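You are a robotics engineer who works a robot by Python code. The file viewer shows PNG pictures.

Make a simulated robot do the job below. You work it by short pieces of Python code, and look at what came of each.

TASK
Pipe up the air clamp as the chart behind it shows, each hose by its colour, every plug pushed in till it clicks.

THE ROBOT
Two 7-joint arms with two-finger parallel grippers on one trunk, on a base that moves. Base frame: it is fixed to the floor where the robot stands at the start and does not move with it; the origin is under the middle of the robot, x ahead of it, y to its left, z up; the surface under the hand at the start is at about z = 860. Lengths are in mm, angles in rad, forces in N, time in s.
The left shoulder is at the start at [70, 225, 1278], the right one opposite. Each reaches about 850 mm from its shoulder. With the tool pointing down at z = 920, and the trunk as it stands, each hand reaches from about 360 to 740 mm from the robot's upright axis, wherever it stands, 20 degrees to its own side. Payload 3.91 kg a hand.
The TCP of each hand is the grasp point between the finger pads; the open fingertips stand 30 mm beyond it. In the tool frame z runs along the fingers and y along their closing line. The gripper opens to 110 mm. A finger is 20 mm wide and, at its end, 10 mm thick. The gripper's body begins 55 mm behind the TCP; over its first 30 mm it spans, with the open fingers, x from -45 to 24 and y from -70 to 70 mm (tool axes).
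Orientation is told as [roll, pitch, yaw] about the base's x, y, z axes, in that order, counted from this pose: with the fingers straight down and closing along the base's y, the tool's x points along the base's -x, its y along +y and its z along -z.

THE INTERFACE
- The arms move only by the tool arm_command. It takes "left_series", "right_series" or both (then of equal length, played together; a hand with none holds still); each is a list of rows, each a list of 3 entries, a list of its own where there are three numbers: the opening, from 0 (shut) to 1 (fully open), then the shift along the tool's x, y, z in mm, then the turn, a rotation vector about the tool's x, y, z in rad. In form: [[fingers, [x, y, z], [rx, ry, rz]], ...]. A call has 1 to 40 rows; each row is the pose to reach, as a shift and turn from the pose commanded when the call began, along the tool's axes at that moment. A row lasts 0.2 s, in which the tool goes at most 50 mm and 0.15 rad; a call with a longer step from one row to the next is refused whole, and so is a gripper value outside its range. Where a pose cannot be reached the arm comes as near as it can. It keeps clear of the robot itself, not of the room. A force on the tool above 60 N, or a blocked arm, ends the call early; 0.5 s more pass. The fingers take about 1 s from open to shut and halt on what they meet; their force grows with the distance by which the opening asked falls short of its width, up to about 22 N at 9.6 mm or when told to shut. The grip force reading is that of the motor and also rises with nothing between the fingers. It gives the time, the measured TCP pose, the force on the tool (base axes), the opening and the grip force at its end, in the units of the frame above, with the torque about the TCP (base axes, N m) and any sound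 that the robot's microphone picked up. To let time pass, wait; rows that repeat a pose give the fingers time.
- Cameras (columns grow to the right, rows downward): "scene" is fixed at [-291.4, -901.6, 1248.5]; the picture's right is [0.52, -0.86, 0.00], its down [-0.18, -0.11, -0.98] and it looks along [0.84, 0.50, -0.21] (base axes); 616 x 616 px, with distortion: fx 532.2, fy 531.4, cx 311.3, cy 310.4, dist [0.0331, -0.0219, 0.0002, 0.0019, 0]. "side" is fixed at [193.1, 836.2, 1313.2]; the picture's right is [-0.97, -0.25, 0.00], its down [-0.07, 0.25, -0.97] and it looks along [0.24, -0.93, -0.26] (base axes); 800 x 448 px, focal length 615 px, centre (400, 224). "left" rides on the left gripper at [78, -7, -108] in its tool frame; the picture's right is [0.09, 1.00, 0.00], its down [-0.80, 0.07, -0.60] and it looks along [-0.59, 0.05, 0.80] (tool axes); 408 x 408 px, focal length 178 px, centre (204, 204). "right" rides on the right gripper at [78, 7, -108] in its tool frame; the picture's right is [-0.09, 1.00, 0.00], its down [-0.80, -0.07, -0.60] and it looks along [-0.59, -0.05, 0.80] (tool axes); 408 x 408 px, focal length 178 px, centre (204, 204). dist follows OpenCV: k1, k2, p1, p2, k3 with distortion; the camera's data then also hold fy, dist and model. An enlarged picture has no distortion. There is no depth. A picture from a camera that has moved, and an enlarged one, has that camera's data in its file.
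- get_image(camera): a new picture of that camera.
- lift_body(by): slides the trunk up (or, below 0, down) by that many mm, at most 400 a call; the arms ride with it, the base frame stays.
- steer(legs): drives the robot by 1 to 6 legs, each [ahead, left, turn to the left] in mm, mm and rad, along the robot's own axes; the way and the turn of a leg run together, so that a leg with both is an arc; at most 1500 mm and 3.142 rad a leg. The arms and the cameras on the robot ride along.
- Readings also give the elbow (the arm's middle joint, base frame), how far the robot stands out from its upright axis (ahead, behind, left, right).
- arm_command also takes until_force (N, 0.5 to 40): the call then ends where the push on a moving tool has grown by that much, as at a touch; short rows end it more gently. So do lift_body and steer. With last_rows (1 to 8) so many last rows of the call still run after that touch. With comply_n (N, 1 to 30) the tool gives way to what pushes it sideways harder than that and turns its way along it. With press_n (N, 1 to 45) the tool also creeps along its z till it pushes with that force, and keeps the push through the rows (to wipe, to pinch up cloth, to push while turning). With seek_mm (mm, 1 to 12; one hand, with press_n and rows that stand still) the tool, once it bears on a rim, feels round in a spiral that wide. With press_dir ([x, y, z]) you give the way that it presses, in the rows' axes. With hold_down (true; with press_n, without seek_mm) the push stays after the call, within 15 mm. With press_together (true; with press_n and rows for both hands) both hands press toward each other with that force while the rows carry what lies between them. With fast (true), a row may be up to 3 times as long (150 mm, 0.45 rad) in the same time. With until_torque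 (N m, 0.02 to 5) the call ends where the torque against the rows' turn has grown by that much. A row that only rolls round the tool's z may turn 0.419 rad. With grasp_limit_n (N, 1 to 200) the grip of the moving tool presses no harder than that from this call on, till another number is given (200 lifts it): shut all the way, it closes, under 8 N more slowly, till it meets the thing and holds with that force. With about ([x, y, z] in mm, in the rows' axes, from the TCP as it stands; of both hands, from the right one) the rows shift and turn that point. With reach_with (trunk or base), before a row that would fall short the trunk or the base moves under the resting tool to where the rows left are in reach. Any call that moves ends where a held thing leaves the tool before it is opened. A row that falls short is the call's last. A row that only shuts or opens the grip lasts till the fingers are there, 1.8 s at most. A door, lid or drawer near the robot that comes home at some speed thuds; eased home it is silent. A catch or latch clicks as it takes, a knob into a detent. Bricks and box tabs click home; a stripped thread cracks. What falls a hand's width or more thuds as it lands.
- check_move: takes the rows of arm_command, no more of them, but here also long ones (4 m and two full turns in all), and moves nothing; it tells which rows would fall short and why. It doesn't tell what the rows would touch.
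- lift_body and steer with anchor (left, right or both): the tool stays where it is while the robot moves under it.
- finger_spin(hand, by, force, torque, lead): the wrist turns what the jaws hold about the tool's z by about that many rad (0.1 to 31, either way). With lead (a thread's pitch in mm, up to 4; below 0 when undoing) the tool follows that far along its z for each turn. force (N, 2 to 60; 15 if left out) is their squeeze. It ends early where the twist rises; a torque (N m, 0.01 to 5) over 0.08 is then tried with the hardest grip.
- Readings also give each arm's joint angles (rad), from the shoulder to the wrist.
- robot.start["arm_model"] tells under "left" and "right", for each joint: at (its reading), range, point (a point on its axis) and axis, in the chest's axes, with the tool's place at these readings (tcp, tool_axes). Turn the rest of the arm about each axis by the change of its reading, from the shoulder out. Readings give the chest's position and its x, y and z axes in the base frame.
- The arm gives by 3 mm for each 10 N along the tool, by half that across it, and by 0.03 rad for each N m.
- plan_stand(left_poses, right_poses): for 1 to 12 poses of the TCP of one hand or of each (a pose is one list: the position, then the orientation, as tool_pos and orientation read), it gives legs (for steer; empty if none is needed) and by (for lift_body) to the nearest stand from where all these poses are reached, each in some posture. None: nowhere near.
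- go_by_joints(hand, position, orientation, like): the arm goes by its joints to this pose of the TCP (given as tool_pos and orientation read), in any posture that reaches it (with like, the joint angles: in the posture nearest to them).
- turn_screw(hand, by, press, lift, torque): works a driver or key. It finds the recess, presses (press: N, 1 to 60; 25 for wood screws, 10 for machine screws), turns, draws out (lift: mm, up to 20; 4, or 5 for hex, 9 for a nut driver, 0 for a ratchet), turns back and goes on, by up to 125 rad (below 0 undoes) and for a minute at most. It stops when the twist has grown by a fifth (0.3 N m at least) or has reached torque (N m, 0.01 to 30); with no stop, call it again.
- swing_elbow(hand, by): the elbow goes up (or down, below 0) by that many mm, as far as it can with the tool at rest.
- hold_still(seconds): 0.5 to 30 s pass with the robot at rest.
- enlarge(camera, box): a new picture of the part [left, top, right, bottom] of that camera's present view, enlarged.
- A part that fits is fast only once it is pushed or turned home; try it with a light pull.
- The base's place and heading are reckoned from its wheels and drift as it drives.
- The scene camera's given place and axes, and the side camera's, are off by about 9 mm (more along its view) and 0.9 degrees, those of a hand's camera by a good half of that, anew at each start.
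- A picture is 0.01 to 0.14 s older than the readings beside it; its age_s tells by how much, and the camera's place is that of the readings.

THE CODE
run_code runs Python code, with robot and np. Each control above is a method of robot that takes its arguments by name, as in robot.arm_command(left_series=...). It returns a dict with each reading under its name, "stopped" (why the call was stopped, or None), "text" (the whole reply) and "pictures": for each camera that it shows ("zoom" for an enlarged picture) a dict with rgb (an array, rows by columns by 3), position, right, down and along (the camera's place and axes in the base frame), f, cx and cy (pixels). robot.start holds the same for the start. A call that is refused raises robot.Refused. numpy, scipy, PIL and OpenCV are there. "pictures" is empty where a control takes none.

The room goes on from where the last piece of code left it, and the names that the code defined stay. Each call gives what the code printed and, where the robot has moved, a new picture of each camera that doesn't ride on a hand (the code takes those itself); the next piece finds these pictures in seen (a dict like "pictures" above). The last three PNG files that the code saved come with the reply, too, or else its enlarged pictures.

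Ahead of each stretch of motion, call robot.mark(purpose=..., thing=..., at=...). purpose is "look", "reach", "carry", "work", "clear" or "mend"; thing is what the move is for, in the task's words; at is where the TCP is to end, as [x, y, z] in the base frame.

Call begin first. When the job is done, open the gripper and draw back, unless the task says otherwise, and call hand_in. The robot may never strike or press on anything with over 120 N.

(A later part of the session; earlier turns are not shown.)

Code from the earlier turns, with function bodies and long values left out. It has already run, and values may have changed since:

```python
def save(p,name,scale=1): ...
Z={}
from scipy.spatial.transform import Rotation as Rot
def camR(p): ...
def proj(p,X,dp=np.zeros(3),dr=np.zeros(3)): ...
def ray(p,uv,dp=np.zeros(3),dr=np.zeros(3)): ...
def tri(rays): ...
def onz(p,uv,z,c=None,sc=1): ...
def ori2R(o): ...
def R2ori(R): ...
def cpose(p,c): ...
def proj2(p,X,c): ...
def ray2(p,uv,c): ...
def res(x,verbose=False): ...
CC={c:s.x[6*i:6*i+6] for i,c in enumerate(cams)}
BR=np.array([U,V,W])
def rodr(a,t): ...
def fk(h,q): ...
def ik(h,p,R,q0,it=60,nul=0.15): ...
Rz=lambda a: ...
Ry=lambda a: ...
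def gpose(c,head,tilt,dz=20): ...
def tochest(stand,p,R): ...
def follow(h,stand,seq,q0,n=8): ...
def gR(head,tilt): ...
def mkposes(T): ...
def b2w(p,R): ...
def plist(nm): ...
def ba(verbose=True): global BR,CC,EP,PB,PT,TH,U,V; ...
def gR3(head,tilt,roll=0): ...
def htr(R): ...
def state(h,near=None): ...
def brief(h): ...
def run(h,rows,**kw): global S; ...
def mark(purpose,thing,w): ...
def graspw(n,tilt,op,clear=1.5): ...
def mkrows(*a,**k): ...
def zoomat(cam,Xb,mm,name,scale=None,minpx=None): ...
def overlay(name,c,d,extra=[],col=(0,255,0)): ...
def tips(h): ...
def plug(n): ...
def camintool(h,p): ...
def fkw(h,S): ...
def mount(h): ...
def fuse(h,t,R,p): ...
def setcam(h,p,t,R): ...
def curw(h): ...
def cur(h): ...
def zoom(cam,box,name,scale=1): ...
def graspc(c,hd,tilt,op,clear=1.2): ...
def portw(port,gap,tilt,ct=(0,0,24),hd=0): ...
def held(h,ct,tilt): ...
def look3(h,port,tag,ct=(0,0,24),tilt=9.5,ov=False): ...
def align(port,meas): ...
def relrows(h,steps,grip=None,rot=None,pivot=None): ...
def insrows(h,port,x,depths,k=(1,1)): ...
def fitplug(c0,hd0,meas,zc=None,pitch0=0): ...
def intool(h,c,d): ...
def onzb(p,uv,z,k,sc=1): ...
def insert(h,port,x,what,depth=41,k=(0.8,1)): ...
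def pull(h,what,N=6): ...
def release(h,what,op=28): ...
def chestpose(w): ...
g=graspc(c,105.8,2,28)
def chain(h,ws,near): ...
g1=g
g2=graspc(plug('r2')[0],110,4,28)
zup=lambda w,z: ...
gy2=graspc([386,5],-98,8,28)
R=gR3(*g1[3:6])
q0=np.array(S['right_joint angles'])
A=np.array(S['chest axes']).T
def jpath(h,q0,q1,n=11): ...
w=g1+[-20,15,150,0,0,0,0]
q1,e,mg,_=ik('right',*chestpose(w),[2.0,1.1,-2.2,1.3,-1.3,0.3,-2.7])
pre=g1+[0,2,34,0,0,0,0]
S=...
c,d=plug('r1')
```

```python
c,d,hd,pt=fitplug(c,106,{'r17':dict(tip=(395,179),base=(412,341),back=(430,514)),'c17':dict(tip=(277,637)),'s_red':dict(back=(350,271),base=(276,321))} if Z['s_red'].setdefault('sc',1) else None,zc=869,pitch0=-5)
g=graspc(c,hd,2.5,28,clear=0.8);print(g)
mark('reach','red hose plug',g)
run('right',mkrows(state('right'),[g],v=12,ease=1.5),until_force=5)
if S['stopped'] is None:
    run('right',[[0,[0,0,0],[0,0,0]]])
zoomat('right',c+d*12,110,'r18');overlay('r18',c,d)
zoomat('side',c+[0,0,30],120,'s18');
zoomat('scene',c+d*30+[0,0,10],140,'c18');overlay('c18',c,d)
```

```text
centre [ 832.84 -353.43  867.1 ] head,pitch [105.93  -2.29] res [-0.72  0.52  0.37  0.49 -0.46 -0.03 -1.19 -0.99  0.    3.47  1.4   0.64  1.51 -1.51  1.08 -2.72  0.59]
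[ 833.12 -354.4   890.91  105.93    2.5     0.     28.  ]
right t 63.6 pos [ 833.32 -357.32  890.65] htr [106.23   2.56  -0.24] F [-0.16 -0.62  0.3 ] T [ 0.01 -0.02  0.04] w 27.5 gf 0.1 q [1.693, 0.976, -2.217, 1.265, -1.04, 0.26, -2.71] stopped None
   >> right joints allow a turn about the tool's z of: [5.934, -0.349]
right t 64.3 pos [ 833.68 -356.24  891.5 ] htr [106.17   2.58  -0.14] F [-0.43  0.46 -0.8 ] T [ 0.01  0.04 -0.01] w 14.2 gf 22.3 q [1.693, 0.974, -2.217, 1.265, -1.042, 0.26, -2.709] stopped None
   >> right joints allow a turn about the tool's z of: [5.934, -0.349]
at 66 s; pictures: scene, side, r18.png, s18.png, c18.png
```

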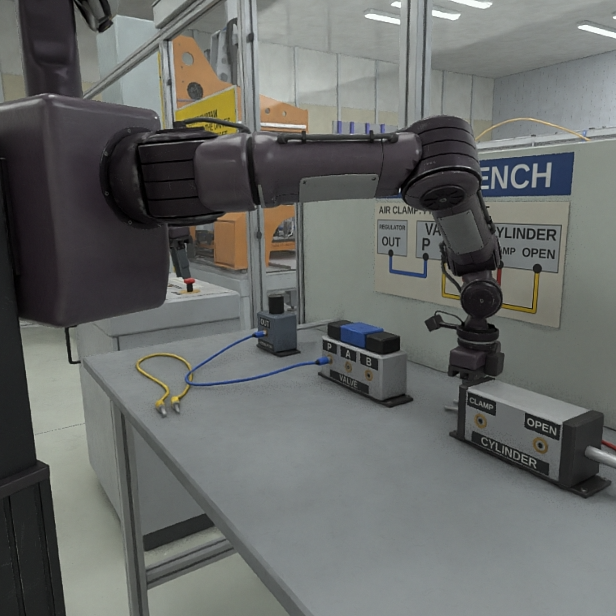

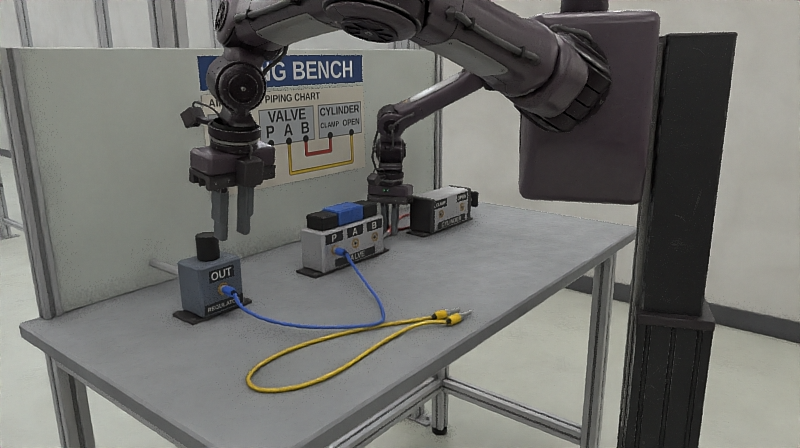

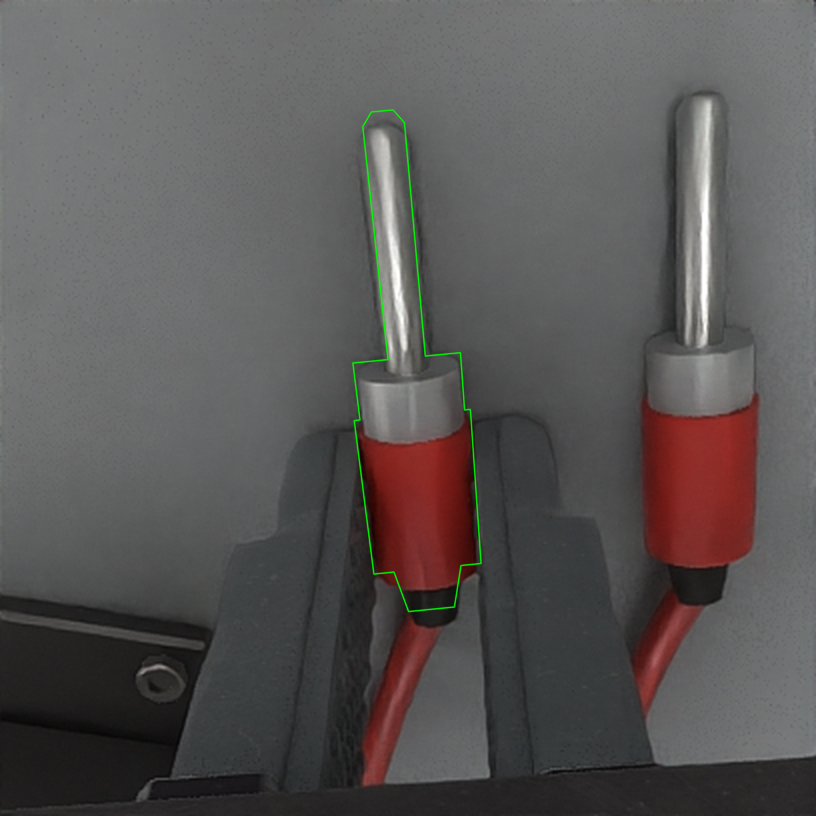

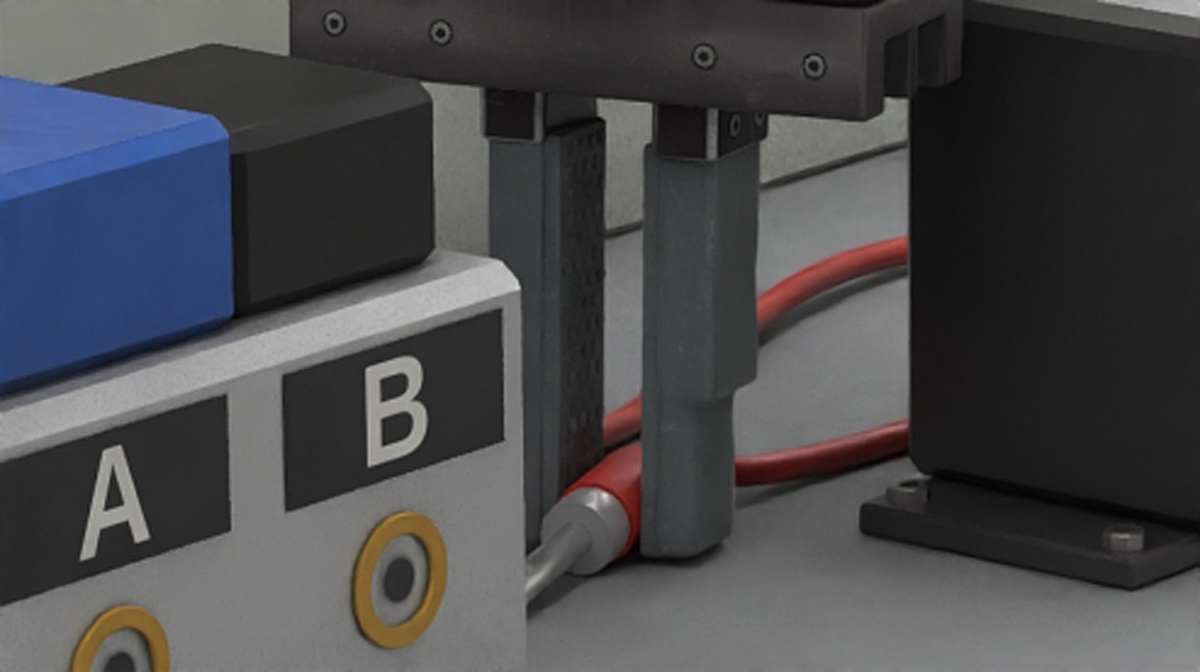

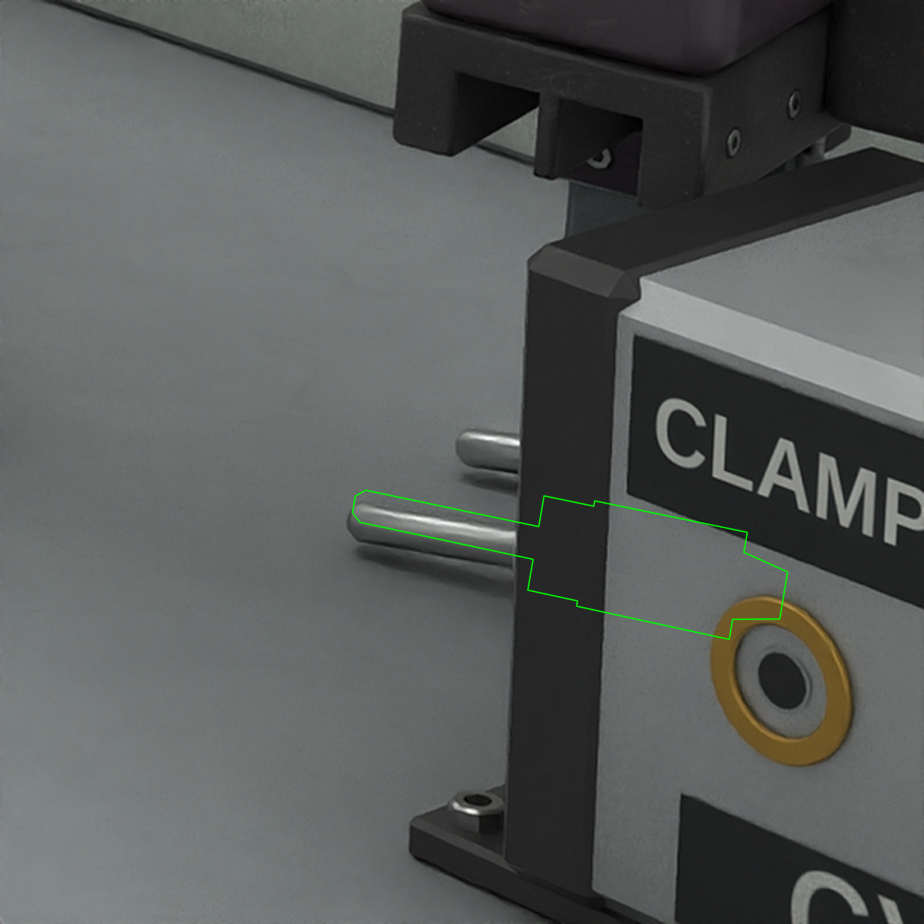

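```python
ct=np.array([0.5,0,23.3]);tl=8.0
w0=state('right');w1=portw('B',9,tl,ct,hd=-0.3);print(w1)
wps=[[826,-346,932,104,3,0,0],[760,-318,957,76,5,0,0],[672,-262,948,30,7,0,0],w1]
rows=mkrows(w0,wps,v=24,w=0.115,ease=3.5);print(len(rows))
def trace(w0,rows,ct,tl):
    Rr=gR3(*w0[3:6]);t=np.radians(tl);tip=np.array(ct)+50*np.array([np.cos(t),0,np.sin(t)])
    return np.array([np.r_[w0[:3]+Rr@r[1],w0[:3]+Rr@r[1]+Rr@Rot.from_rotvec(r[2]).apply(tip)] for r in rows])
tr=trace(w0,rows,ct,tl);print(tr.round())
ck=robot.check_move(right_series=rows)['text'];print(ck)
if 'every row' in ck and tr[tr[:,4]>-245,3].max()<732:
    mark('carry','red hose plug to valve port B',w1)
    run('right',rows)
    if S['stopped'] is None: look3('right','B','19',ct,tl)
```

```text
[ 674.16 -187.13  932.1    -0.3     8.      0.      0.  ]
22
[[ 834. -356.  895.  819. -306.  867.]
 [ 833. -354.  904.  819. -304.  876.]
 [ 830. -350.  920.  817. -301.  892.]
 [ 820. -342.  938.  809. -291.  911.]
 [ 805. -335.  947.  799. -284.  920.]
 [ 790. -330.  952.  790. -278.  926.]
 [ 776. -325.  955.  782. -273.  929.]
 [ 762. -319.  957.  774. -268.  931.]
 [ 748. -312.  957.  765. -263.  931.]
 [ 732. -306.  956.  755. -258.  931.]
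 [ 716. -299.  955.  744. -254.  930.]
 [ 701. -292.  954.  734. -250.  929.]
 [ 688. -284.  952.  725. -247.  928.]
 [ 678. -276.  951.  719. -242.  926.]
 [ 673. -267.  949.  717. -238.  925.]
 [ 672. -256.  947.  720. -232.  923.]
 [ 672. -243.  944.  722. -224.  921.]
 [ 672. -227.  941.  724. -214.  918.]
 [ 673. -211.  937.  726. -203.  914.]
 [ 673. -198.  934.  727. -195.  911.]
 [ 674. -190.  933.  728. -189.  910.]
 [ 674. -187.  932.  728. -187.  909.]]
every row is in reach
right t 70.9 pos [ 672.64 -186.5   930.75] htr [-0.15  8.13 -0.1 ] F [-0.17 -1.07 -0.4 ] T [ 0.   -0.01 -0.01] w 14.2 gf 21.9 q [1.672, 0.901, -1.97, 2.014, -1.239, -0.223, -0.099] stopped None
   >> right joints allow a turn about the tool's z of: [3.142, -2.967]
r19 pred tip [392.9  257.47] port [386.72 164.61]
s19 pred tip [480.24 327.31] port [412.66 299.62]
c19 pred tip [595.1  445.65] port [664.37 419.87]
at 71 s; pictures: scene, side, r19.png, s19.png, c19.png
```

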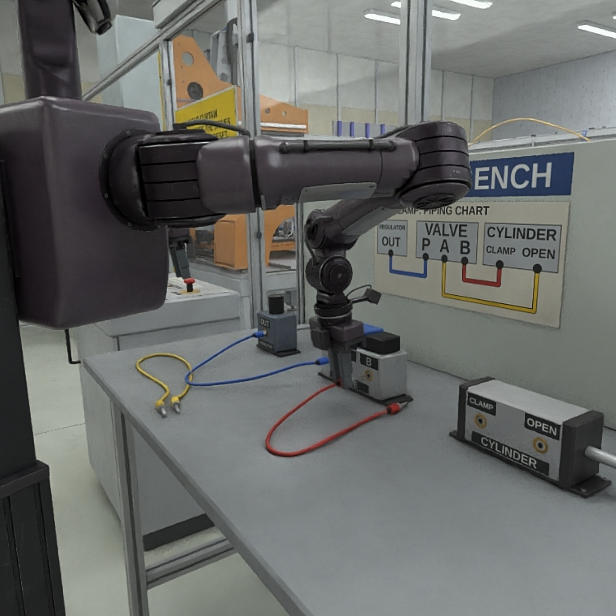

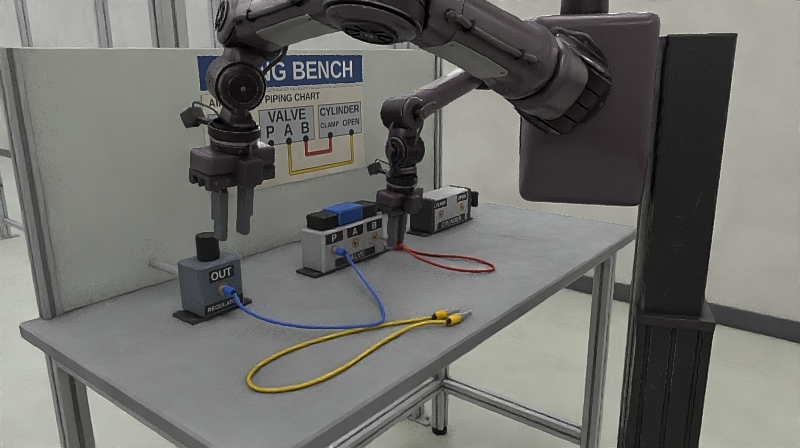

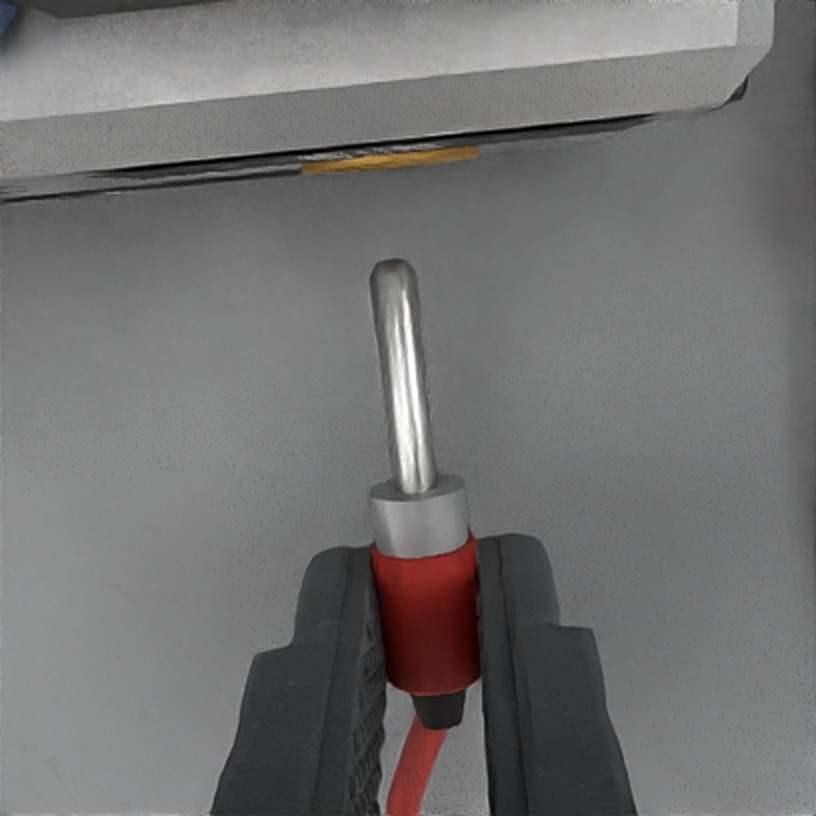

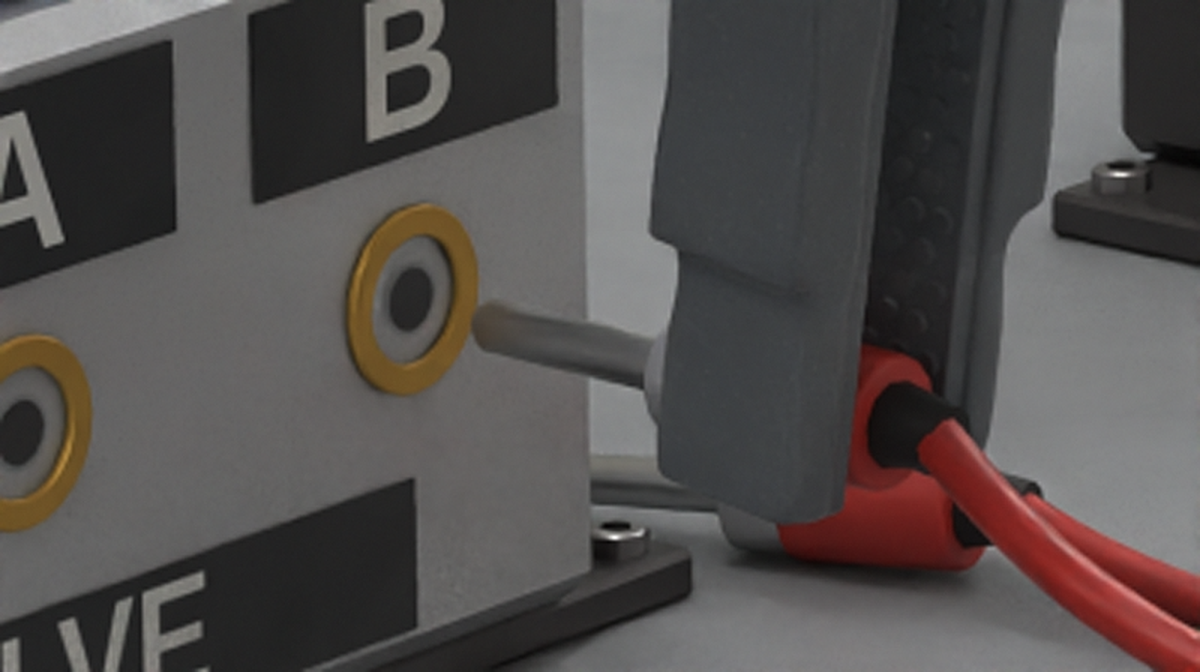

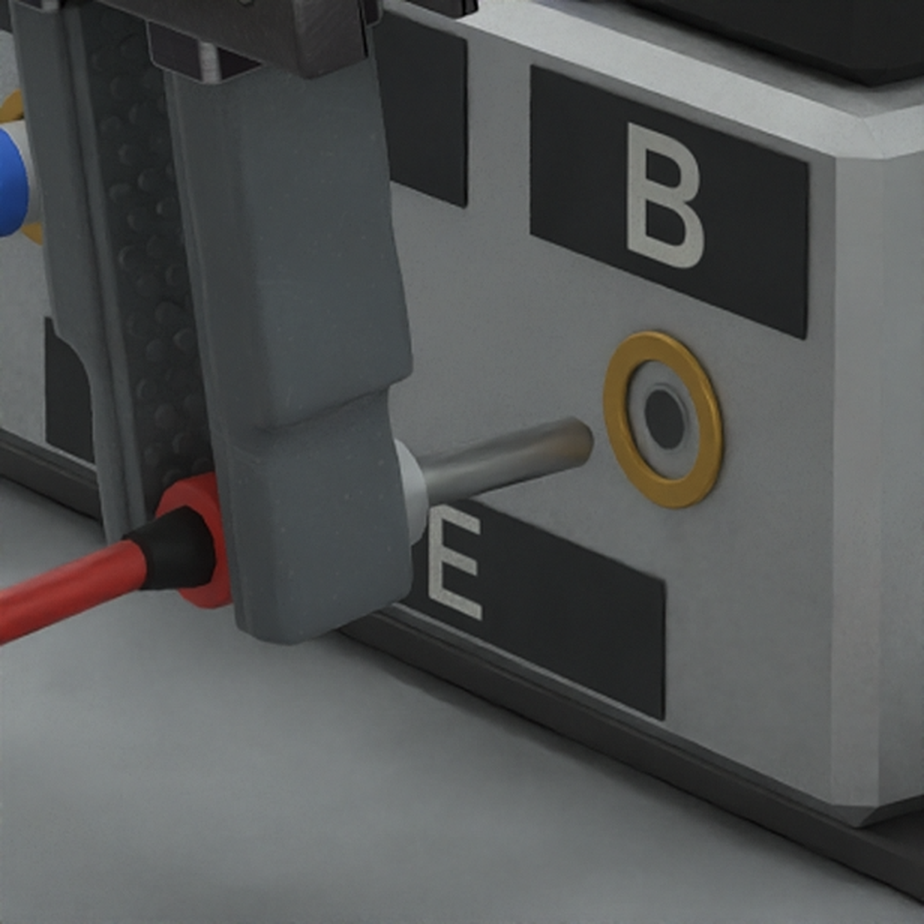

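```python
x=align('B',{'r19':dict(port=(391,165),tip=(391,259),line=[(417,488)],back=(440,728)),'s19':dict(port=(413,300),tip=(477,325),line=[(642,361)],back=(946,437)),'c19':dict(port=(662,420),tip=(589,440),line=[(430,481)],back=(133,562))})
if np.abs(x[1:3]).max()<4:
    ok=insert('right','B',x,'red hose plug into valve port B');print(ok)
    if ok: print(pull('right','light pull on red plug in B',7))
zoomat('scene',PB['B']-[20,0,0],110,'c20');overlay('c20',PB['B']-[20,0,0],[1,0,0])
C0=robot.start['pictures']['scene']
c=onzb(C0,(394,409),868,'c');print(c)
zoomat('scene',c,140,'c20b')
zoomat('right',c+[10,0,0],170,'r20b')
```

```text
tip-port [-10.49   1.15  -0.59] yaw,pitch [0.09 0.36] res [ 0.36  0.01  0.54  0.14  0.49  0.56  0.09  0.23 -0.5   1.03 -0.3   0.03 -0.47  0.11 -0.29  0.03  0.06]
right t 72.8 pos [ 693.56 -188.11  931.44] htr [-0.19  7.69 -0.05] F [-0.84  2.8  -1.5 ] T [0.05 0.08 0.15] w 14.2 gf 22.1 q [1.672, 0.901, -1.963, 1.944, -1.23, -0.19, -0.166] stopped None
   >> right joints allow a turn about the tool's z of: [3.142, -2.967]
right t 75.2 pos [ 715.1  -187.09  932.59] htr [ 0.03  6.59 -0.19] F [-20.37   2.25   0.9 ] T [0.08 0.42 0.04] w 14.2 gf 22.5 q [1.672, 0.866, -1.977, 1.831, -1.211, -0.131, -0.241] stopped None
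   >> right joints allow a turn about the tool's z of: [3.316, -2.967]
   >> heard: snap
True
right t 76.2 pos [ 715.52 -186.62  932.1 ] htr [-0.4   7.76 -0.02] F [ 3.48  1.04 -2.  ] T [0.   0.07 0.09] w 14.2 gf 22.0 q [1.672, 0.88, -1.974, 1.871, -1.211, -0.168, -0.213] stopped None
   >> right joints allow a turn about the tool's z of: [3.316, -2.967]
pull 3.4828443582567044 moved 0.4201222679054126
True
[ 730.23 -267.25  868.  ]
at 76 s; pictures: scene, side, c20.png, c20b.png, r20b.png
```

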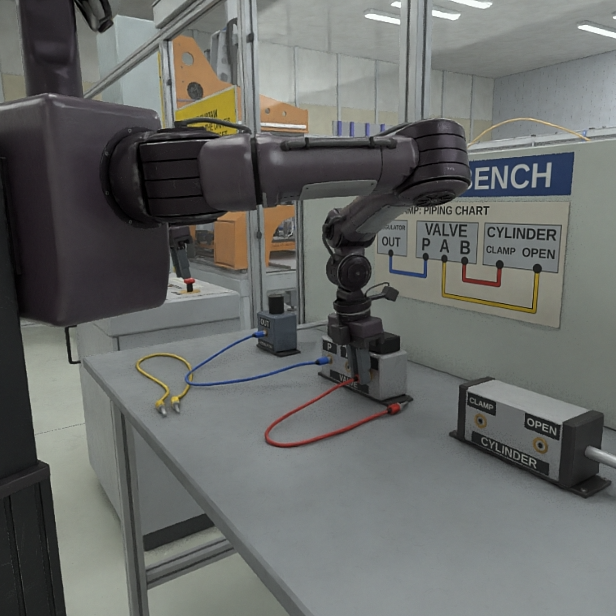

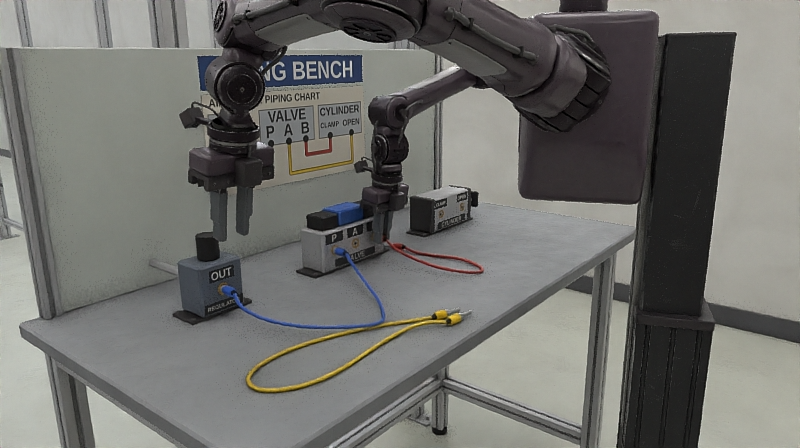

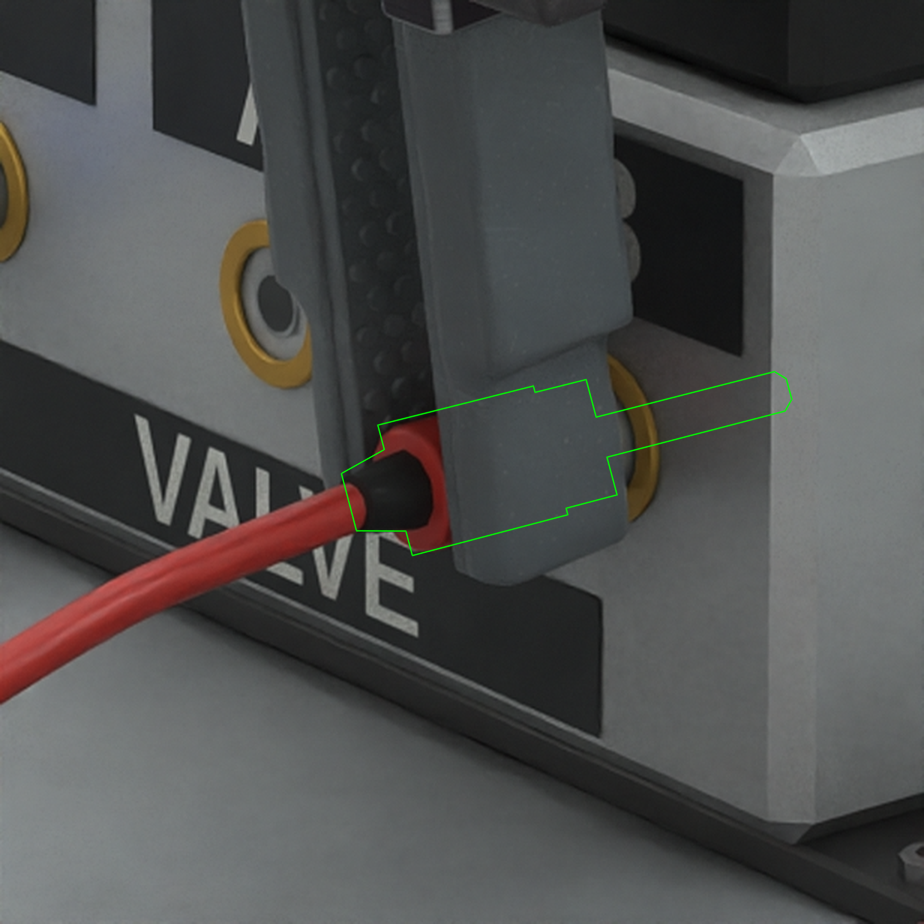

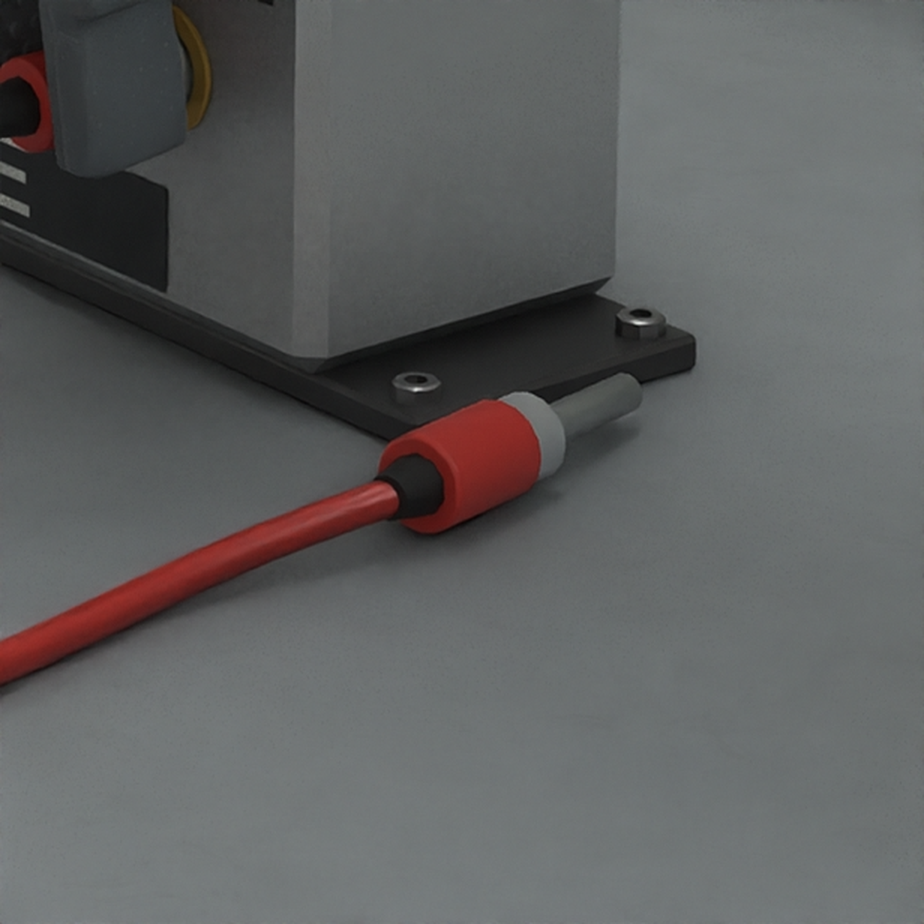

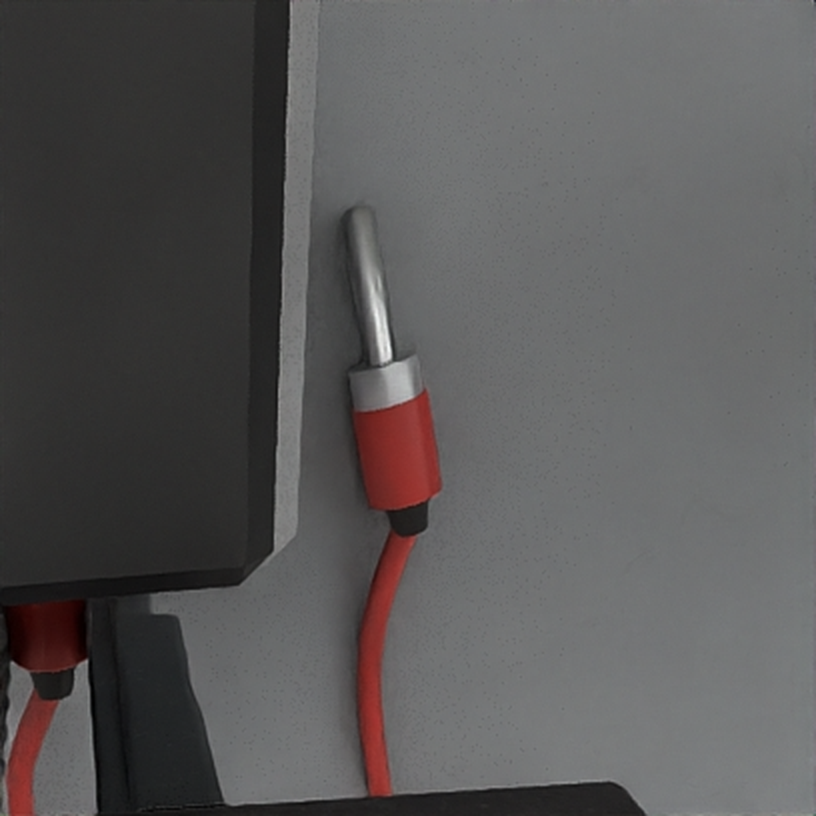

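```python
c,d,hd,pt=fitplug(c,10,{'r20b':dict(tip=(358,205),base=(382,363),back=(410,533)),'c20b':dict(tip=(636,390),back=(388,497))},zc=868)
print('valve corner',onzb(Z['c20b'],(298,358),868,'c',1.5),onzb(Z['c20b'],(328,358),868,'c',1.5),onzb(Z['c20b'],(612,277),868,'c',1.5))
for tlt in (8,10,12,14):
    g=graspc(c-d,hd,tlt,28,clear=0.8);R=gR3(*g[3:6]);print(tlt,[g[:3]+R@np.array(q) for q in [(24,-57,-55),(24,-42,-55),(10,-25,30)]])
```

```text
centre [ 731.42 -264.61  867.87] head,pitch [13.31 -3.16] res [-0.8  -0.35  0.35 -0.3  -0.29  0.59 -0.19  0.89  0.66 -0.02  0.02  0.01 -0.18 -0.69]
valve corner [ 739.12 -216.91  868.  ] [ 742.92 -219.76  868.  ] [ 803.59 -220.61  868.  ]
8 [array([ 729.74, -206.43,  949.4 ]), array([ 733.19, -221.03,  949.4 ]), array([ 735.13, -238.04,  863.28])]
10 [array([ 726.9 , -207.11,  950.11]), array([ 730.36, -221.7 ,  950.11]), array([ 735.22, -238.02,  863.97])]
12 [array([ 724.03, -207.78,  950.71]), array([ 727.49, -222.38,  950.71]), array([ 735.27, -238.01,  864.66])]
14 [array([ 721.14, -208.47,  951.2 ]), array([ 724.59, -223.07,  951.2 ]), array([ 735.3 , -238.  ,  865.34])]
at 76 s; pictures: none, as the robot has not moved
```

```python
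g=graspc(c-d,hd,9.5,27,clear=0.8);pre=g+[-2,0,28,0,0,0,0]
release('right','red plug in B',27)
w0=state('right')
rows=mkrows(w0,[w0+[-2,0,25,0,0,0,0],[716,-235,955,8,9,0,27],pre],v=22,ease=2);print(len(rows))
ck=robot.check_move(right_series=rows)['text'];print(ck)
if 'every row' in ck:
    mark('reach','second red hose plug',pre);run('right',rows);print(pre)
zoomat('right',c+d*12,150,'r21');overlay('r21',c,d,tips('right'))
zoomat('scene',c+[0,0,50],220,'c21');overlay('c21',c,d,tips('right'))
zoomat('side',c+[0,0,60],170,'s21');overlay('s21',c,d,tips('right'))
```

```text
right t 78.3 pos [ 713.54 -186.14  932.08] htr [-0.38  7.72 -0.03] F [-0.41 -0.08  0.8 ] T [-0.   -0.01 -0.04] w 27.4 gf 0.0 q [1.672, 0.876, -1.972, 1.868, -1.213, -0.166, -0.211] stopped None
   >> right joints allow a turn about the tool's z of: [3.316, -2.967]
8
every row is in reach
right t 80.3 pos [ 722.34 -267.69  919.62] htr [13.33  9.23 -0.15] F [-0.42 -0.52  0.1 ] T [ 0.05  0.01 -0.01] w 27.4 gf 0.0 q [1.67, 1.161, -2.018, 1.929, -1.119, -0.215, -0.693] stopped None
   >> right joints allow a turn about the tool's z of: [3.665, -2.443]
[ 724.54 -265.77  919.74   13.31    9.5     0.     27.  ]
at 80 s; pictures: scene, side, r21.png, c21.png, s21.png
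```

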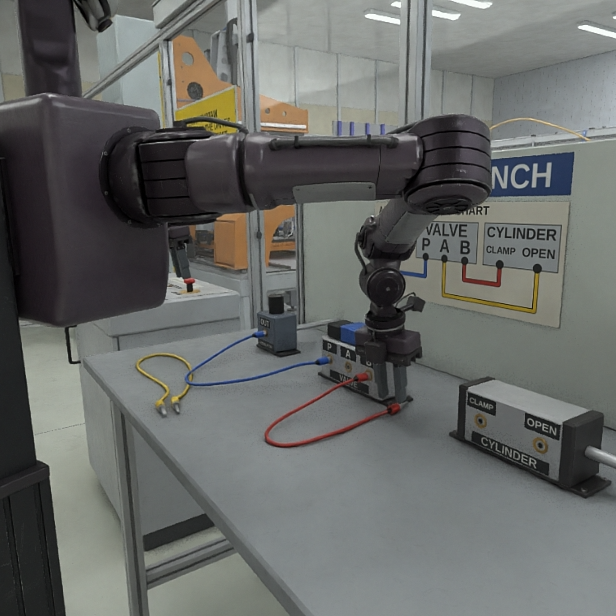

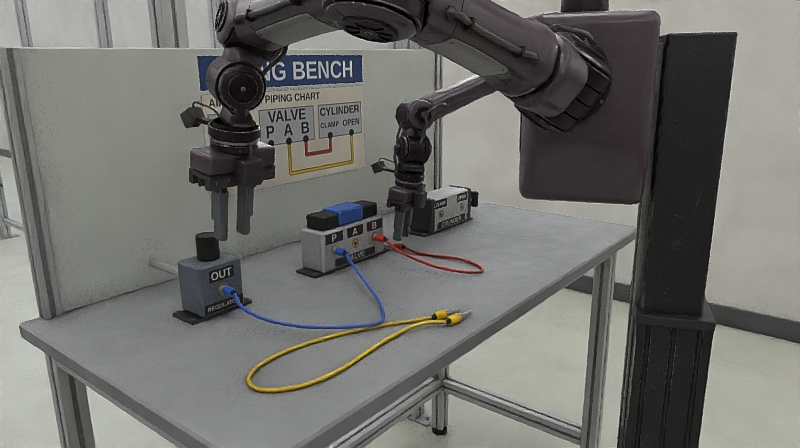

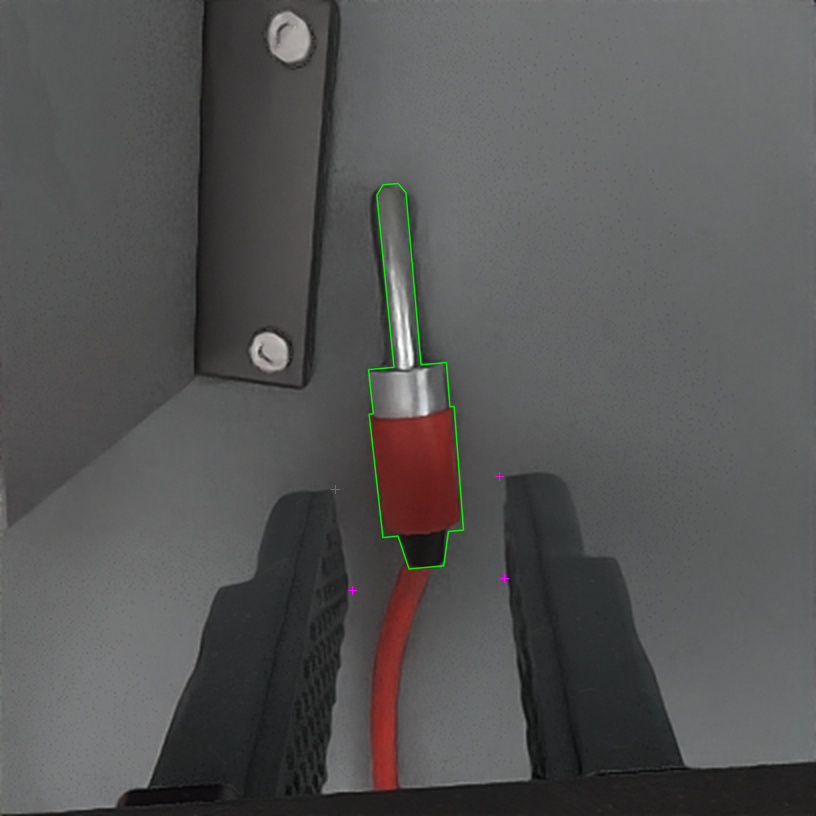

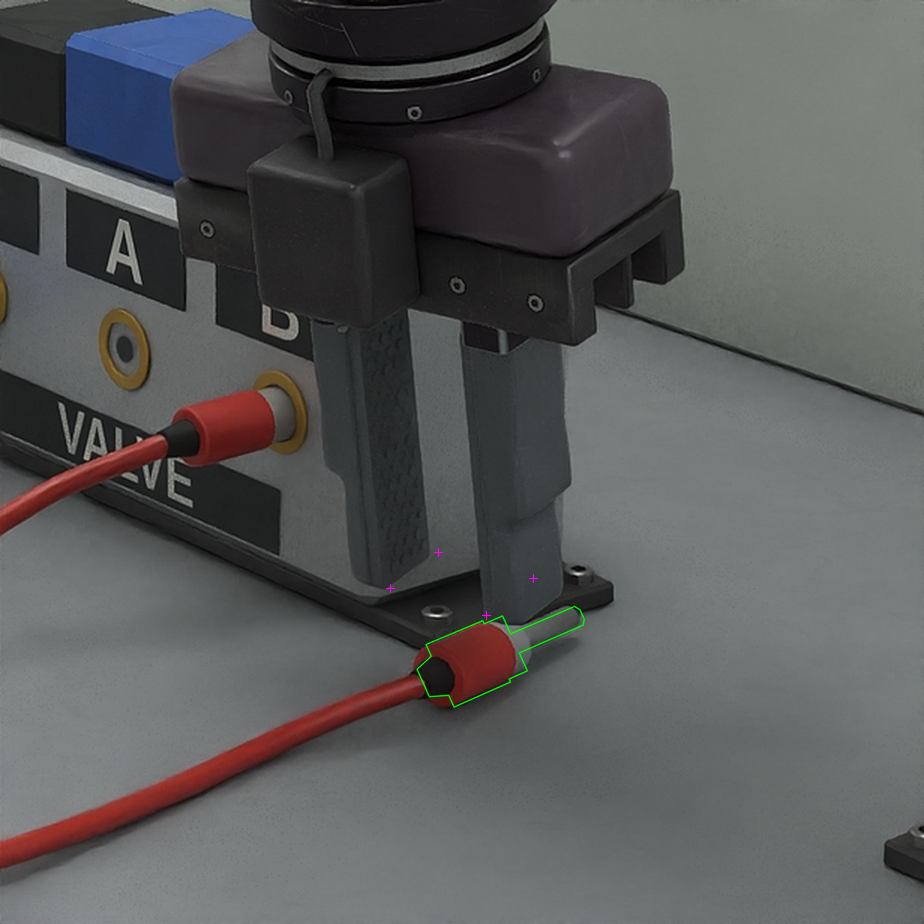

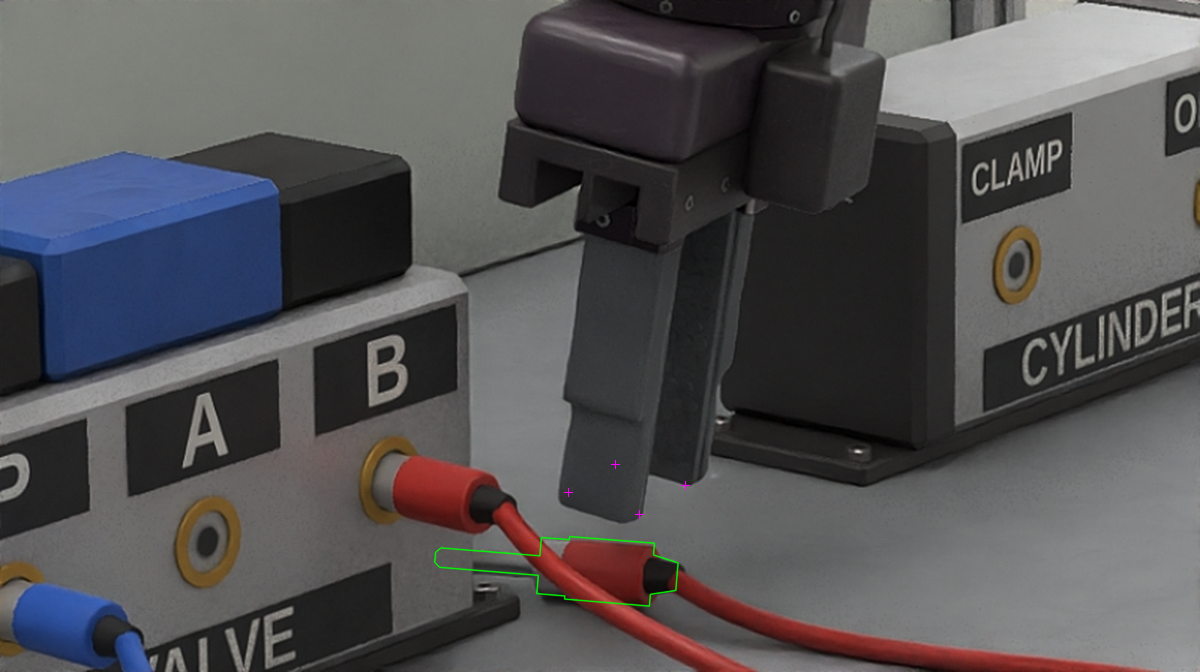

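```python
mark('reach','second red hose plug',g)
run('right',mkrows(state('right'),[g],v=12,ease=1.5),until_force=5)
if S['stopped'] is None:
    run('right',[[0,[0,0,0],[0,0,0]]])
    ct,tl=intool('right',c,d);ct[1]=0
    w0=state('right');w1=portw('CLAMP',9,tl,ct,hd=-0.3);print(w1)
    wps=[w0+[-8,-8,25,-1,0,0,0],[680,-355,935,5,tl-1,0,0],w1]
    rows=mkrows(w0,wps,v=24,w=0.115,ease=3.5);print(len(rows))
    tr=trace(w0,rows,ct,tl)
    ck=robot.check_move(right_series=rows)['text'];print(ck,tr[tr[:,4]<-380,3].max())
    if 'every row' in ck and tr[tr[:,4]<-380,3].max()<733 and 13<S['right_grip_width']<16:
        mark('carry','red hose plug to cylinder CLAMP',w1)
        run('right',rows)
        if S['stopped'] is None: look3('right','CLAMP','22',ct,tl)
```

```text
right t 81.8 pos [ 726.65 -264.8   891.92] htr [13.35  9.7  -0.25] F [0.34 0.7  0.3 ] T [0. 0. 0.] w 27.4 gf 0.0 q [1.627, 1.119, -2.065, 1.878, -1.028, -0.243, -0.71] stopped None
   >> right joints allow a turn about the tool's z of: [3.84, -2.443]
right t 82.5 pos [ 726.89 -265.12  891.84] htr [13.37  9.66 -0.29] F [-0.79  0.3   0.8 ] T [-0.01 -0.   -0.03] w 14.7 gf 21.8 q [1.627, 1.119, -2.065, 1.874, -1.028, -0.239, -0.714] stopped None
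   >> right joints allow a turn about the tool's z of: [3.84, -2.443]
in tool [ 0.44  0.43 24.39] [12.81  0.04]
[ 671.95 -451.57  932.88   -0.3    12.81    0.      0.  ]
13
every row is in reach 730.1474314670344
right t 85.5 pos [ 672.52 -452.33  932.39] htr [-0.22 12.96  0.2 ] F [ 0.78  0.46 -0.8 ] T [ 0.01 -0.   -0.05] w 14.7 gf 21.9 q [1.733, 1.862, -2.007, 2.082, -1.147, -0.298, -1.019] stopped None
   >> right joints allow a turn about the tool's z of: [4.014, -1.92]
r22 pred tip [397.59 246.67] port [383.73 175.19]
s22 pred tip [460.6  314.98] port [395.81 302.19]
c22 pred tip [596.52 431.25] port [636.34 409.48]
at 86 s; pictures: scene, side, r22.png, s22.png, c22.png
```

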